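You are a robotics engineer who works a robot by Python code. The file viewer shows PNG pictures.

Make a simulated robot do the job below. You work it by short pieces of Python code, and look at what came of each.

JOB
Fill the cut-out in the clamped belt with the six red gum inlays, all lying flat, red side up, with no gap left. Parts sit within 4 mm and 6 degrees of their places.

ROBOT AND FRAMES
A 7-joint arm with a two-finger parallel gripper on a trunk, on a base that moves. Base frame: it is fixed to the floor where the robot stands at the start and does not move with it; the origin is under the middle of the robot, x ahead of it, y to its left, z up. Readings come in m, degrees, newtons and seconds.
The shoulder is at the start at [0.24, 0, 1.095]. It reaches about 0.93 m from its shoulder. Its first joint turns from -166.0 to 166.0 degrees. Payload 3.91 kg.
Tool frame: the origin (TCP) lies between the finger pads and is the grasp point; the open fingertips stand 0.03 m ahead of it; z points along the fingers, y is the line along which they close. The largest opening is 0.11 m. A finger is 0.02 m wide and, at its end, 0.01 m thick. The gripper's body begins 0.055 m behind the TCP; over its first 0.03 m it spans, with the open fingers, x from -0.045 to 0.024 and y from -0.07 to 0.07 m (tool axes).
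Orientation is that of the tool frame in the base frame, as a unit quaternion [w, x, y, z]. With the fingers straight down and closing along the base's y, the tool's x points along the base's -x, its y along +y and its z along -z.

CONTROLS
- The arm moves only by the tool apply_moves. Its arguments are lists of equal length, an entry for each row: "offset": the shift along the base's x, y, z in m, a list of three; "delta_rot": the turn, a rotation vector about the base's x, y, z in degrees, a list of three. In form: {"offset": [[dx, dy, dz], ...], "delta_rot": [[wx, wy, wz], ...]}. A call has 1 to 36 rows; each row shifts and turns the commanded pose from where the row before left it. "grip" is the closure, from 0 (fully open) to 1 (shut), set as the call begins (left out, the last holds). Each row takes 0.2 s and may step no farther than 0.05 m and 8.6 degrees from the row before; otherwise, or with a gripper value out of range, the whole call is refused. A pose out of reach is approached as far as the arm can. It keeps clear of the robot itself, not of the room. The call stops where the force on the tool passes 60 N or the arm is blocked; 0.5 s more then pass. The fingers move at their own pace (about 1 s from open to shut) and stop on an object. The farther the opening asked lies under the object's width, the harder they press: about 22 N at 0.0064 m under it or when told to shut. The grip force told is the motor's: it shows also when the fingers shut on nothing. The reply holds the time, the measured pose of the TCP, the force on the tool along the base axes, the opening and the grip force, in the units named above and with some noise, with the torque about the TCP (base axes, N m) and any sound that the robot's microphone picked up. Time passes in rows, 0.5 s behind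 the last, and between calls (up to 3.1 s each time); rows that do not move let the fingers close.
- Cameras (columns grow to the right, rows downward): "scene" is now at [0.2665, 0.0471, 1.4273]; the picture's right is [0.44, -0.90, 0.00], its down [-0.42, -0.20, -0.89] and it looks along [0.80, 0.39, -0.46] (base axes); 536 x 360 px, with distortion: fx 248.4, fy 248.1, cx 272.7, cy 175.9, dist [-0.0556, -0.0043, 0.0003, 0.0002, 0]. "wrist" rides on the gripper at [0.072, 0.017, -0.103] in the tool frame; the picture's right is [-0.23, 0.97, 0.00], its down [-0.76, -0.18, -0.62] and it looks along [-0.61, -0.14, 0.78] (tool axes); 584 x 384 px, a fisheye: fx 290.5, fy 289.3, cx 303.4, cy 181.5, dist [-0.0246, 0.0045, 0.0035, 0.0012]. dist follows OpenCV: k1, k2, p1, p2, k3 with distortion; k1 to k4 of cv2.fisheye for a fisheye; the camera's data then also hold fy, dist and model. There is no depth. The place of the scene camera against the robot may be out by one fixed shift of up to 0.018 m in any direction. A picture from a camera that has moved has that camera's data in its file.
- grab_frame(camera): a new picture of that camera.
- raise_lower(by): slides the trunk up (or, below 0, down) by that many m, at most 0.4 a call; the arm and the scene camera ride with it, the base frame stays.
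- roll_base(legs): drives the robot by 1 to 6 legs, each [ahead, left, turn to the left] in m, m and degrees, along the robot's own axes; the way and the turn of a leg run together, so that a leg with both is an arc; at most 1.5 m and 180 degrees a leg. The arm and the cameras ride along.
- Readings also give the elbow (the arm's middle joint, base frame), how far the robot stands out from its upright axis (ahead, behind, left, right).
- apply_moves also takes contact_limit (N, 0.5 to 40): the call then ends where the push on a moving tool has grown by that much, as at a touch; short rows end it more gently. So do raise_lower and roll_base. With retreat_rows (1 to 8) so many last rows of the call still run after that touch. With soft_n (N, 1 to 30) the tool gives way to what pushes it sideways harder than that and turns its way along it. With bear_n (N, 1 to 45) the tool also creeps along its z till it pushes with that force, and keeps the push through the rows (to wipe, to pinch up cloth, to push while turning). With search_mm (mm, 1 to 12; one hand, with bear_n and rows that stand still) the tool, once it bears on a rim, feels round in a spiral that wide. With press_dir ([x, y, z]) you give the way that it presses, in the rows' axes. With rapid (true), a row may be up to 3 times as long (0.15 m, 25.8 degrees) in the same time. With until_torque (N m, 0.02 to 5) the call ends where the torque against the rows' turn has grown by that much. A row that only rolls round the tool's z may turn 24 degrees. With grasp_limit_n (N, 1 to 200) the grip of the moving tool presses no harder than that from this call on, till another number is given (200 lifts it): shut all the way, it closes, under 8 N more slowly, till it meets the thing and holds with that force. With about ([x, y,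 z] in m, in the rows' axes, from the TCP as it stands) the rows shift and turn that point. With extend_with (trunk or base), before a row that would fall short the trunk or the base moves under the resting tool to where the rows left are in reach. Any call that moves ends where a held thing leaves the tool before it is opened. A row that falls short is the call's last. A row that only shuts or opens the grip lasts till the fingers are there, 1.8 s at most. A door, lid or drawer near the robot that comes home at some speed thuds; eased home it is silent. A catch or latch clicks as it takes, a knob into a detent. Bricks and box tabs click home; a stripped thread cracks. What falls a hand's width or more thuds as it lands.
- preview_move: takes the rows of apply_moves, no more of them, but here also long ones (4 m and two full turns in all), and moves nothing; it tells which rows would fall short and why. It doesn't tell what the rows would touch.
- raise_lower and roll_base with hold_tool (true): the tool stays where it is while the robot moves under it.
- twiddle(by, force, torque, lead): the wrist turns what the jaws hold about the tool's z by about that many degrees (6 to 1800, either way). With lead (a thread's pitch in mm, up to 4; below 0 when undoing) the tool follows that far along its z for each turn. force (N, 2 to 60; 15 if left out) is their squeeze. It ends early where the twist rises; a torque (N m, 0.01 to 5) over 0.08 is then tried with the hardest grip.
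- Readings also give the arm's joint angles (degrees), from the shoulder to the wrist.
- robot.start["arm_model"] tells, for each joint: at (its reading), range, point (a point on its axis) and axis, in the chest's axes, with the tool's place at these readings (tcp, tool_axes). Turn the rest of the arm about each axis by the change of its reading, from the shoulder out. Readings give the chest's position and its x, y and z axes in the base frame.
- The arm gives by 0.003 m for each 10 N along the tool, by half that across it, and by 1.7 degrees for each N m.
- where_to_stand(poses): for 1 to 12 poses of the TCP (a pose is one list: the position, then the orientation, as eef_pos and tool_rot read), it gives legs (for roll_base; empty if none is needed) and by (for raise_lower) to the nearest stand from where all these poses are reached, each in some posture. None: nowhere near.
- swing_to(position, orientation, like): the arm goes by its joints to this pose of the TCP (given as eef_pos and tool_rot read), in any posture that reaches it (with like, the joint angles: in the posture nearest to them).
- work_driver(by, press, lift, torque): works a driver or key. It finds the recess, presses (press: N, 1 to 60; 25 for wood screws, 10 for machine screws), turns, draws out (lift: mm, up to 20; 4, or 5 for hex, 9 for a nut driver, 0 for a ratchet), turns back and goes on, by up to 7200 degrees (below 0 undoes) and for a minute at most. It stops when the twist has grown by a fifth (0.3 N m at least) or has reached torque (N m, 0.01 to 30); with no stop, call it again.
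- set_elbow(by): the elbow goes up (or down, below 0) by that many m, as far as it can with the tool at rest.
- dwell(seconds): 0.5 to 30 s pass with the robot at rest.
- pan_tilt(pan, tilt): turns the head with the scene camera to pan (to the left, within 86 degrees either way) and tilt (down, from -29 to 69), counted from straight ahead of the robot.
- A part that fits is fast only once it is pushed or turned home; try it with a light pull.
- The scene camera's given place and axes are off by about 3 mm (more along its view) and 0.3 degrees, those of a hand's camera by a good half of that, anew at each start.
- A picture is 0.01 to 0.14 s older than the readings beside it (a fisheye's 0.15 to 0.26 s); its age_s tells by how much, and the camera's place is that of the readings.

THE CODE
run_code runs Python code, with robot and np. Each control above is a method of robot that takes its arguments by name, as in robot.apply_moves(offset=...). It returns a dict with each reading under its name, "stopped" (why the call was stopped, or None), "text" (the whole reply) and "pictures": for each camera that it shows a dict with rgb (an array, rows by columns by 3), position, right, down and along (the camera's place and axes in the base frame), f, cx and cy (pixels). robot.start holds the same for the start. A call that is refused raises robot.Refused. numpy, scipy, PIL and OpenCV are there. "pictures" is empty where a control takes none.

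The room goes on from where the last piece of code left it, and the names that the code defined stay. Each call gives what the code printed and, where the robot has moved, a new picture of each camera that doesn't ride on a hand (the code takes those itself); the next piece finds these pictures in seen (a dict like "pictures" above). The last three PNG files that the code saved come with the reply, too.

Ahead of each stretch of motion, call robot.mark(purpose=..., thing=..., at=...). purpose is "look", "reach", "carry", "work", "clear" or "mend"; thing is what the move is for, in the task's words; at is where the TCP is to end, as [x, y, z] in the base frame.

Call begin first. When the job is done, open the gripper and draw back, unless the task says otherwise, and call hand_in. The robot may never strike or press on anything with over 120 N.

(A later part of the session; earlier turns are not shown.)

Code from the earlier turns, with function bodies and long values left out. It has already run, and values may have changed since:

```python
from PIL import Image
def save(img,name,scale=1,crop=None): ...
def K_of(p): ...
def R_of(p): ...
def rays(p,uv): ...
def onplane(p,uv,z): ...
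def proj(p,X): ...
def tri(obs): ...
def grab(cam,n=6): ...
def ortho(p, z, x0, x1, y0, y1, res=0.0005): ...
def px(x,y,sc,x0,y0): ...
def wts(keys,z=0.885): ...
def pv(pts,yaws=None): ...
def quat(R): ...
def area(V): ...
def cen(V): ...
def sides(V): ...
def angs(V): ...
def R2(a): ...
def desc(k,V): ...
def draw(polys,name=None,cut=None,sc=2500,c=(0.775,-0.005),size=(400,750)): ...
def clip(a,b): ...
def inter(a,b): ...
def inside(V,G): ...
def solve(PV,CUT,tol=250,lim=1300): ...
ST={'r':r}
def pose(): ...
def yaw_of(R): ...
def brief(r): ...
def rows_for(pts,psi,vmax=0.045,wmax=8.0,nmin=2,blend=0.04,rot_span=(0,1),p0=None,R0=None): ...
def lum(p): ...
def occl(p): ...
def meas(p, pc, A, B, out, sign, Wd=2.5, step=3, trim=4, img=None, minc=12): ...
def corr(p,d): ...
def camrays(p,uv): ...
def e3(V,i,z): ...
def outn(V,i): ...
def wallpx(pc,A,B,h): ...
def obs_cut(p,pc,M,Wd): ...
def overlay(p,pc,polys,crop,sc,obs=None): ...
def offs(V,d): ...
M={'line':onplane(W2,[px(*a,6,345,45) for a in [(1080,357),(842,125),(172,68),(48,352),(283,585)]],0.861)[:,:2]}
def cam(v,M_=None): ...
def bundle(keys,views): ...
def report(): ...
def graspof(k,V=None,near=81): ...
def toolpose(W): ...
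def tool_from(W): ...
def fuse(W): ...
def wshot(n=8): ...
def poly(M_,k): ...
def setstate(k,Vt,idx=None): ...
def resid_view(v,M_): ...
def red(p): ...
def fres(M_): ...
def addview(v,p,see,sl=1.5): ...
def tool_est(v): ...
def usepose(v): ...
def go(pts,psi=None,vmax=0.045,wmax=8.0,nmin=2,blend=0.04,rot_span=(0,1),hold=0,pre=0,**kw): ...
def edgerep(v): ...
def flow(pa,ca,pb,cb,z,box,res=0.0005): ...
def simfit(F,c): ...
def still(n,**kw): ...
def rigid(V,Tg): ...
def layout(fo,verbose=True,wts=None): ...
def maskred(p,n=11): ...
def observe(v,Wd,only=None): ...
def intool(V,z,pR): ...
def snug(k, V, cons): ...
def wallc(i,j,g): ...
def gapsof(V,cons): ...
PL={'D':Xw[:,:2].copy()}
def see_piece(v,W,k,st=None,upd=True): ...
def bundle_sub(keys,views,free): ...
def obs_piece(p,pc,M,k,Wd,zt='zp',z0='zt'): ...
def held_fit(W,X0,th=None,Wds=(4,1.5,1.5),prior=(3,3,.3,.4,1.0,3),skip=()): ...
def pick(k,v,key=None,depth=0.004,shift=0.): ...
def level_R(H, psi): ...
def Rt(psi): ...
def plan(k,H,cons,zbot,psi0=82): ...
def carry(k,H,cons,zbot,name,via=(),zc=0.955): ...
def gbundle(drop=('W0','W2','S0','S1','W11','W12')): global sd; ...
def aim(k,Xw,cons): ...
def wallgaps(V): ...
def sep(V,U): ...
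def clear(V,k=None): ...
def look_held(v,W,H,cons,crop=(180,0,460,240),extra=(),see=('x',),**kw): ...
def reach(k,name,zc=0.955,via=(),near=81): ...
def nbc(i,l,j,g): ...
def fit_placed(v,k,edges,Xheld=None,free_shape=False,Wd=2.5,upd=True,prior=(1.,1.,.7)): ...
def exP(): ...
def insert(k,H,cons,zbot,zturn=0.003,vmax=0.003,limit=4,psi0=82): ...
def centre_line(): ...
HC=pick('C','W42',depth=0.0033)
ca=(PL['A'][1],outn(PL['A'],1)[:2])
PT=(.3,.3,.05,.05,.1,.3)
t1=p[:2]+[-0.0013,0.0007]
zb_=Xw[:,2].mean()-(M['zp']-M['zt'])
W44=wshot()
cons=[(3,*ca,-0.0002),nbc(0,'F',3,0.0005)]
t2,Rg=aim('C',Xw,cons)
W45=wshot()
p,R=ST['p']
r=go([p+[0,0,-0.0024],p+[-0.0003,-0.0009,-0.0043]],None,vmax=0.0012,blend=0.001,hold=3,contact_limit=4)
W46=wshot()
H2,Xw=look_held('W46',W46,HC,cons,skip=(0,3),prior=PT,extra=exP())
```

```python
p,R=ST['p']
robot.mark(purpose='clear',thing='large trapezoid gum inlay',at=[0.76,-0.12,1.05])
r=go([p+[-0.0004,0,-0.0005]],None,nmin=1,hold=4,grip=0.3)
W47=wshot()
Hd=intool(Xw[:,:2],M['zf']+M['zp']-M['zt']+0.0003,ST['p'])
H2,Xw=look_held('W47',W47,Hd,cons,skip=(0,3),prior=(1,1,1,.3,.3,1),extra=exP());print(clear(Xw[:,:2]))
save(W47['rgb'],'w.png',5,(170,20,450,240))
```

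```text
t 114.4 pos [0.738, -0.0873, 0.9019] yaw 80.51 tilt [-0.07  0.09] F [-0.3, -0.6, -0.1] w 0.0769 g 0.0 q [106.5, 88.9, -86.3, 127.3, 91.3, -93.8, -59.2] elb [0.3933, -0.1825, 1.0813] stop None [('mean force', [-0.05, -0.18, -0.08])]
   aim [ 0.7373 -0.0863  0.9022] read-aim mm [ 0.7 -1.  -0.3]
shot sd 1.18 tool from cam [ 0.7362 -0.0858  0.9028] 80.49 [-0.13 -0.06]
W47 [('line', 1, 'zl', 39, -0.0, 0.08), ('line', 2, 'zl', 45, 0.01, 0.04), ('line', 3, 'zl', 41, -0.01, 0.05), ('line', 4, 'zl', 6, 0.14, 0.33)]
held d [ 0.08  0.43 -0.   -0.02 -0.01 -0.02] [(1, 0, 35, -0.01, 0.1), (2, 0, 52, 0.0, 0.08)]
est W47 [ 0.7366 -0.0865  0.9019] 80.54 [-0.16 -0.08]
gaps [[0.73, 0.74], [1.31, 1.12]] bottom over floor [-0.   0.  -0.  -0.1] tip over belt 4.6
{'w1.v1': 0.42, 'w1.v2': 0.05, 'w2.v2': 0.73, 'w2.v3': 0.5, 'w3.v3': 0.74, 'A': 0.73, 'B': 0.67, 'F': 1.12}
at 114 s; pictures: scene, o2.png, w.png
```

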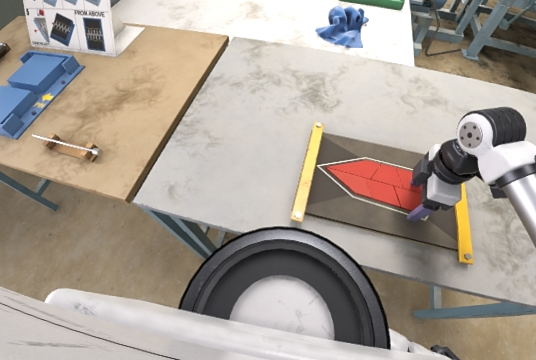

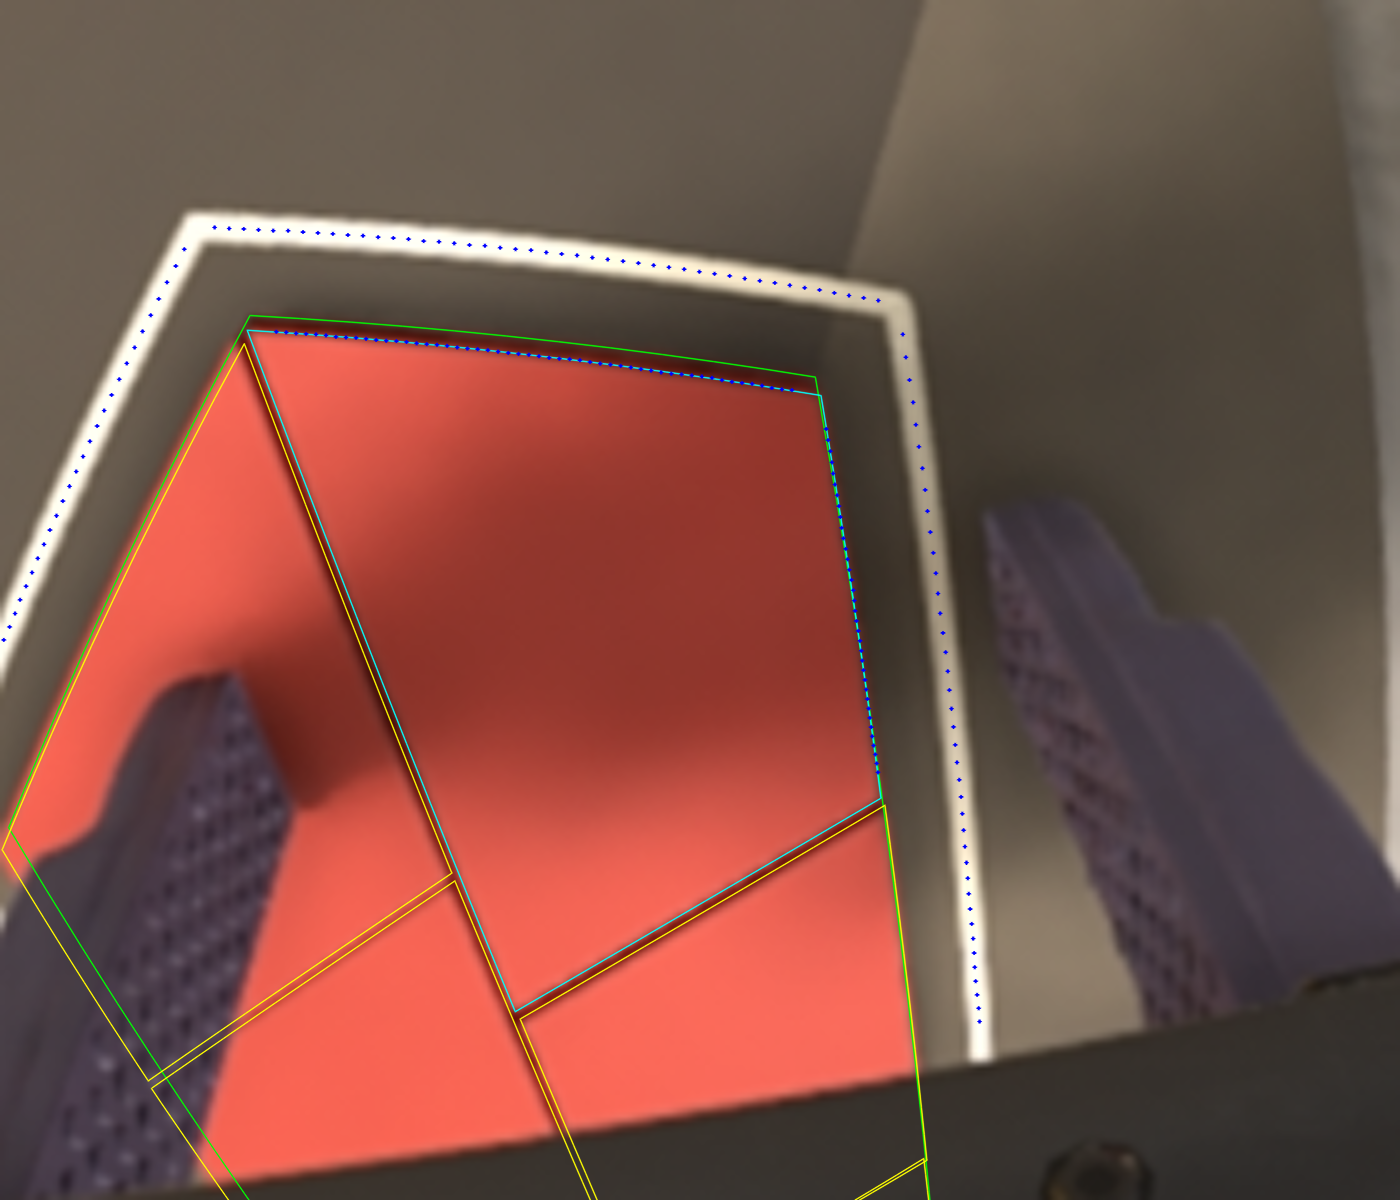

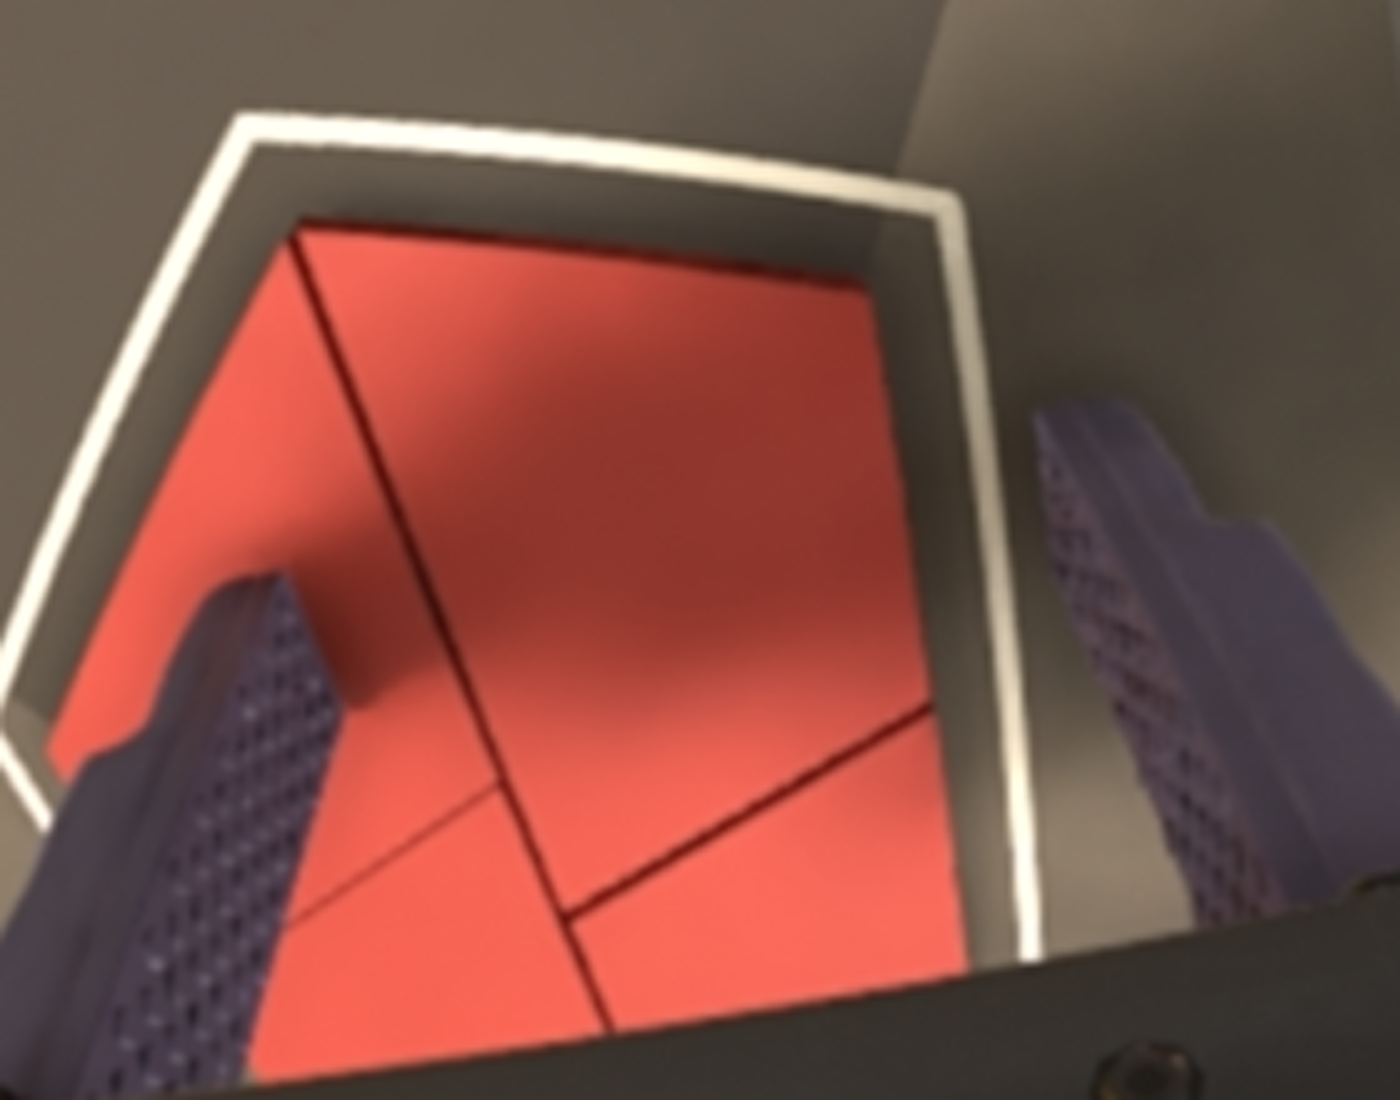

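```python
PL['C']=Xw[:,:2].copy()
p,R=ST['p']
robot.mark(purpose='clear',thing='filled cut-out',at=[0.765,-0.11,1.07])
r=go([[p[0],p[1],0.96],[0.765,-0.11,1.07]],None,vmax=0.035,hold=4,grip=0.0)
W48=wshot();S9=grab('scene',8)
addview('W48',W48,['l']);observe('W48',4);bundle_sub([],['W48'],['W48']);observe('W48',1.5);bundle_sub([],['W48'],['W48']);edgerep('W48')
c=cam('W48')
Image.fromarray(ortho(c,M['zb']+0.0042,0.68,0.87,-0.17,0.15,0.00025)).save('top.png')
for k,e in dict(D=(0,1),B=(0,),A=(2,3),C=(1,2),F=(2,),E=(1,2)).items(): fit_placed('W48',k,e,None,upd=False)
for k in PL: print(k,clear(PL[k],k))
T=layout(2)
for k in PL: print(k,'off nominal mm',((cen(PL[k])-cen(T[k]))*1e3).round(1),'deg %.2f'%rigid(PL[k],T[k])[0])
save(S9['rgb'],'s.png',6,(280,110,480,280))
```

```text
t 116.9 pos [0.7663, -0.1113, 1.0698] yaw 80.51 tilt [-0.07  0.09] F [-0.3, 0.7, -0.7] w 0.1098 g 0.1 q [101.6, 103.7, -71.0, 112.9, 110.4, -101.6, -64.4] elb [0.4219, -0.173, 1.1921] stop None [('mean force', [-0.18, -0.07, 0.01])]
   aim [ 0.765 -0.11   1.07 ] read-aim mm [ 1.3 -1.3 -0.2]
shot sd 5.29 tool from cam [ 0.7675 -0.1096  1.0695] 80.54 [-0.11 -0.13]
W48 [('line', 1, 'zl', 39, -0.09, 0.09), ('line', 2, 'zl', 20, 0.03, 0.02), ('line', 3, 'zl', 23, 0.0, 0.02), ('line', 4, 'zl', 27, -0.04, 0.05)]
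placed D [ 0.25  0.23 -0.44] [(0, 7, -0.13, 0.06, -0.01), (1, 28, 0.2, 0.82, 0.01)]
placed B [ 0.04 -0.    0.03] [(0, 7, 0.05, 0.02, 0.0)]
placed A [ 0.26 -0.64  0.23] [(2, 27, 0.88, 0.63, 0.02), (3, 11, 0.28, 0.24, -0.0)]
placed C [-0.15 -0.27 -0.  ] [(1, 15, 0.14, 0.04, -0.0), (2, 21, 0.33, 0.33, 0.01)]
placed F [-0.13  0.02  0.16] [(2, 19, 0.12, -0.04, 0.0)]
placed E [-0.19  0.31 -0.05] [(1, 22, 0.27, 0.41, 0.01), (2, 8, 0.2, 0.32, -0.01)]
D {'w0.v2': 0.31, 'w4.v0': -0.29, 'w4.v1': -0.19, 'w5.v1': -0.63, 'w5.v2': -0.46, 'B': 0.94, 'E': 0.63, 'F': 0.69}
A {'w2.v2': 1.88, 'w3.v2': 1.12, 'w3.v3': 0.57, 'w4.v0': -0.2, 'w4.v3': 0.03, 'B': 1.06, 'C': 0.73}
B {'w4.v0': -0.47, 'w4.v1': -0.47, 'D': 0.94, 'A': 1.06, 'F': 0.91, 'C': 0.67}
E {'w0.v1': -0.26, 'w0.v2': 0.29, 'w1.v2': 0.21, 'w1.v3': 0.55, 'w5.v1': 0.79, 'D': 0.63, 'F': -0.64}
F {'w1.v2': 0.13, 'w1.v3': 0.07, 'D': 0.69, 'B': 0.91, 'E': -0.64, 'C': 1.12}
C {'w1.v1': 0.42, 'w1.v2': 0.05, 'w2.v2': 0.73, 'w2.v3': 0.5, 'w3.v3': 0.74, 'A': 0.73, 'B': 0.67, 'F': 1.12}
F 2 cost 0.118 wall,inner,centre [-0.1   0.99  0.07  0.11] {'Dw4': [-0.2, -0.2], 'Dw5': [0.1, -0.1], 'Ew0': [-0.1, -0.2], 'Ew1': [-0.1, -0.1], 'Cw1': [0.0, -0.1], 'Cw2': [-0.2, -0.1], 'Bw4': [-0.2, -0.1], 'Aw4': [-0.0, -0.0], 'Aw3': [0.0, -0.1], 'Fw1': [-0.1, -0.1], 'DB': [1.0, 1.0], 'BA': [1.1, 1.0], 'EF': [0.8, 1.1], 'CF': [0.9, 0.9], 'Ac': [0.6, 0.6], 'Bc': [0.5, 0.5], 'Cc': [0.5, 0.5], 'Dc': [0.5, 0.4], 'Ec': [0.5, 0.4], 'Fc': [0.4, 0.5]}
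D off nominal mm [0.2 1.2] deg -0.16
A off nominal mm [0.1 1. ] deg 0.32
B off nominal mm [0.4 1.2] deg 0.08
E off nominal mm [ 0.2 -0.4] deg -0.44
F off nominal mm [0.4 0.9] deg 0.11
C off nominal mm [0.4 0.7] deg 0.32
at 117 s; pictures: scene, top.png, s.png
```

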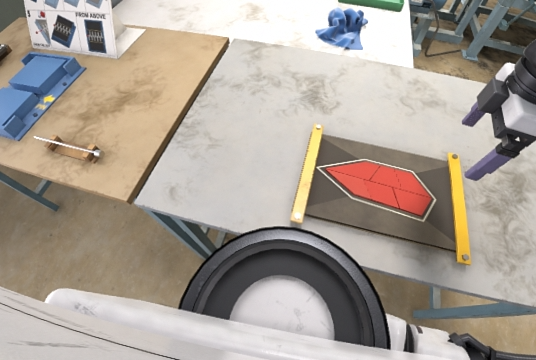

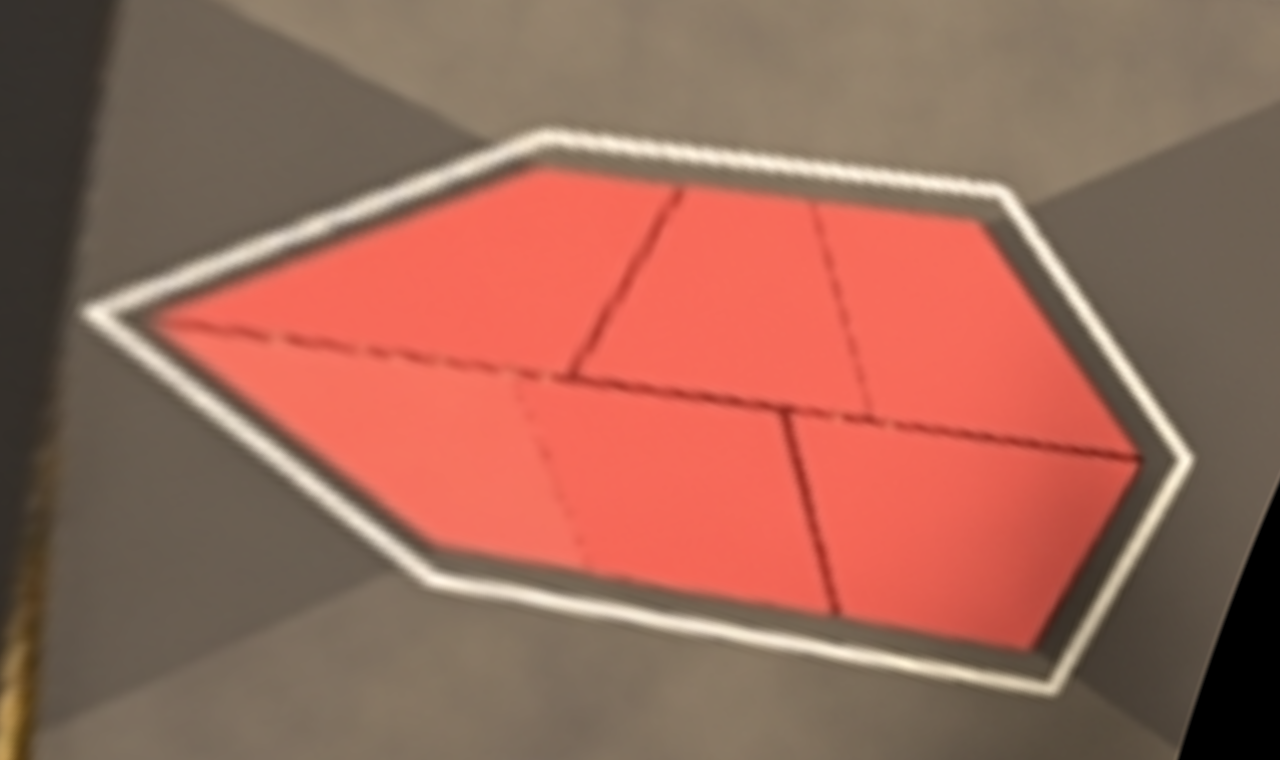

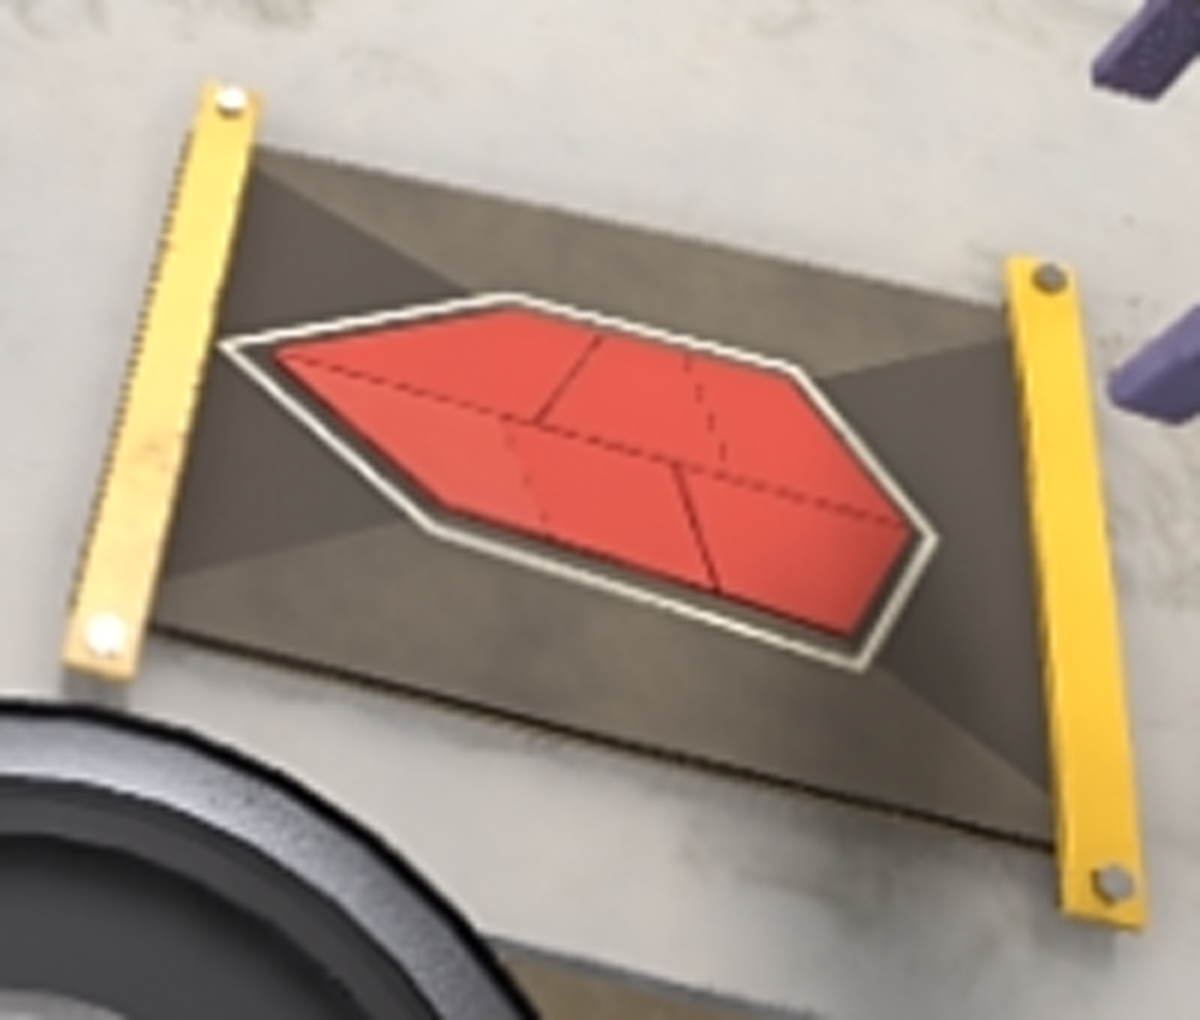

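Request:
hand_in()

```text
Handed in.
```

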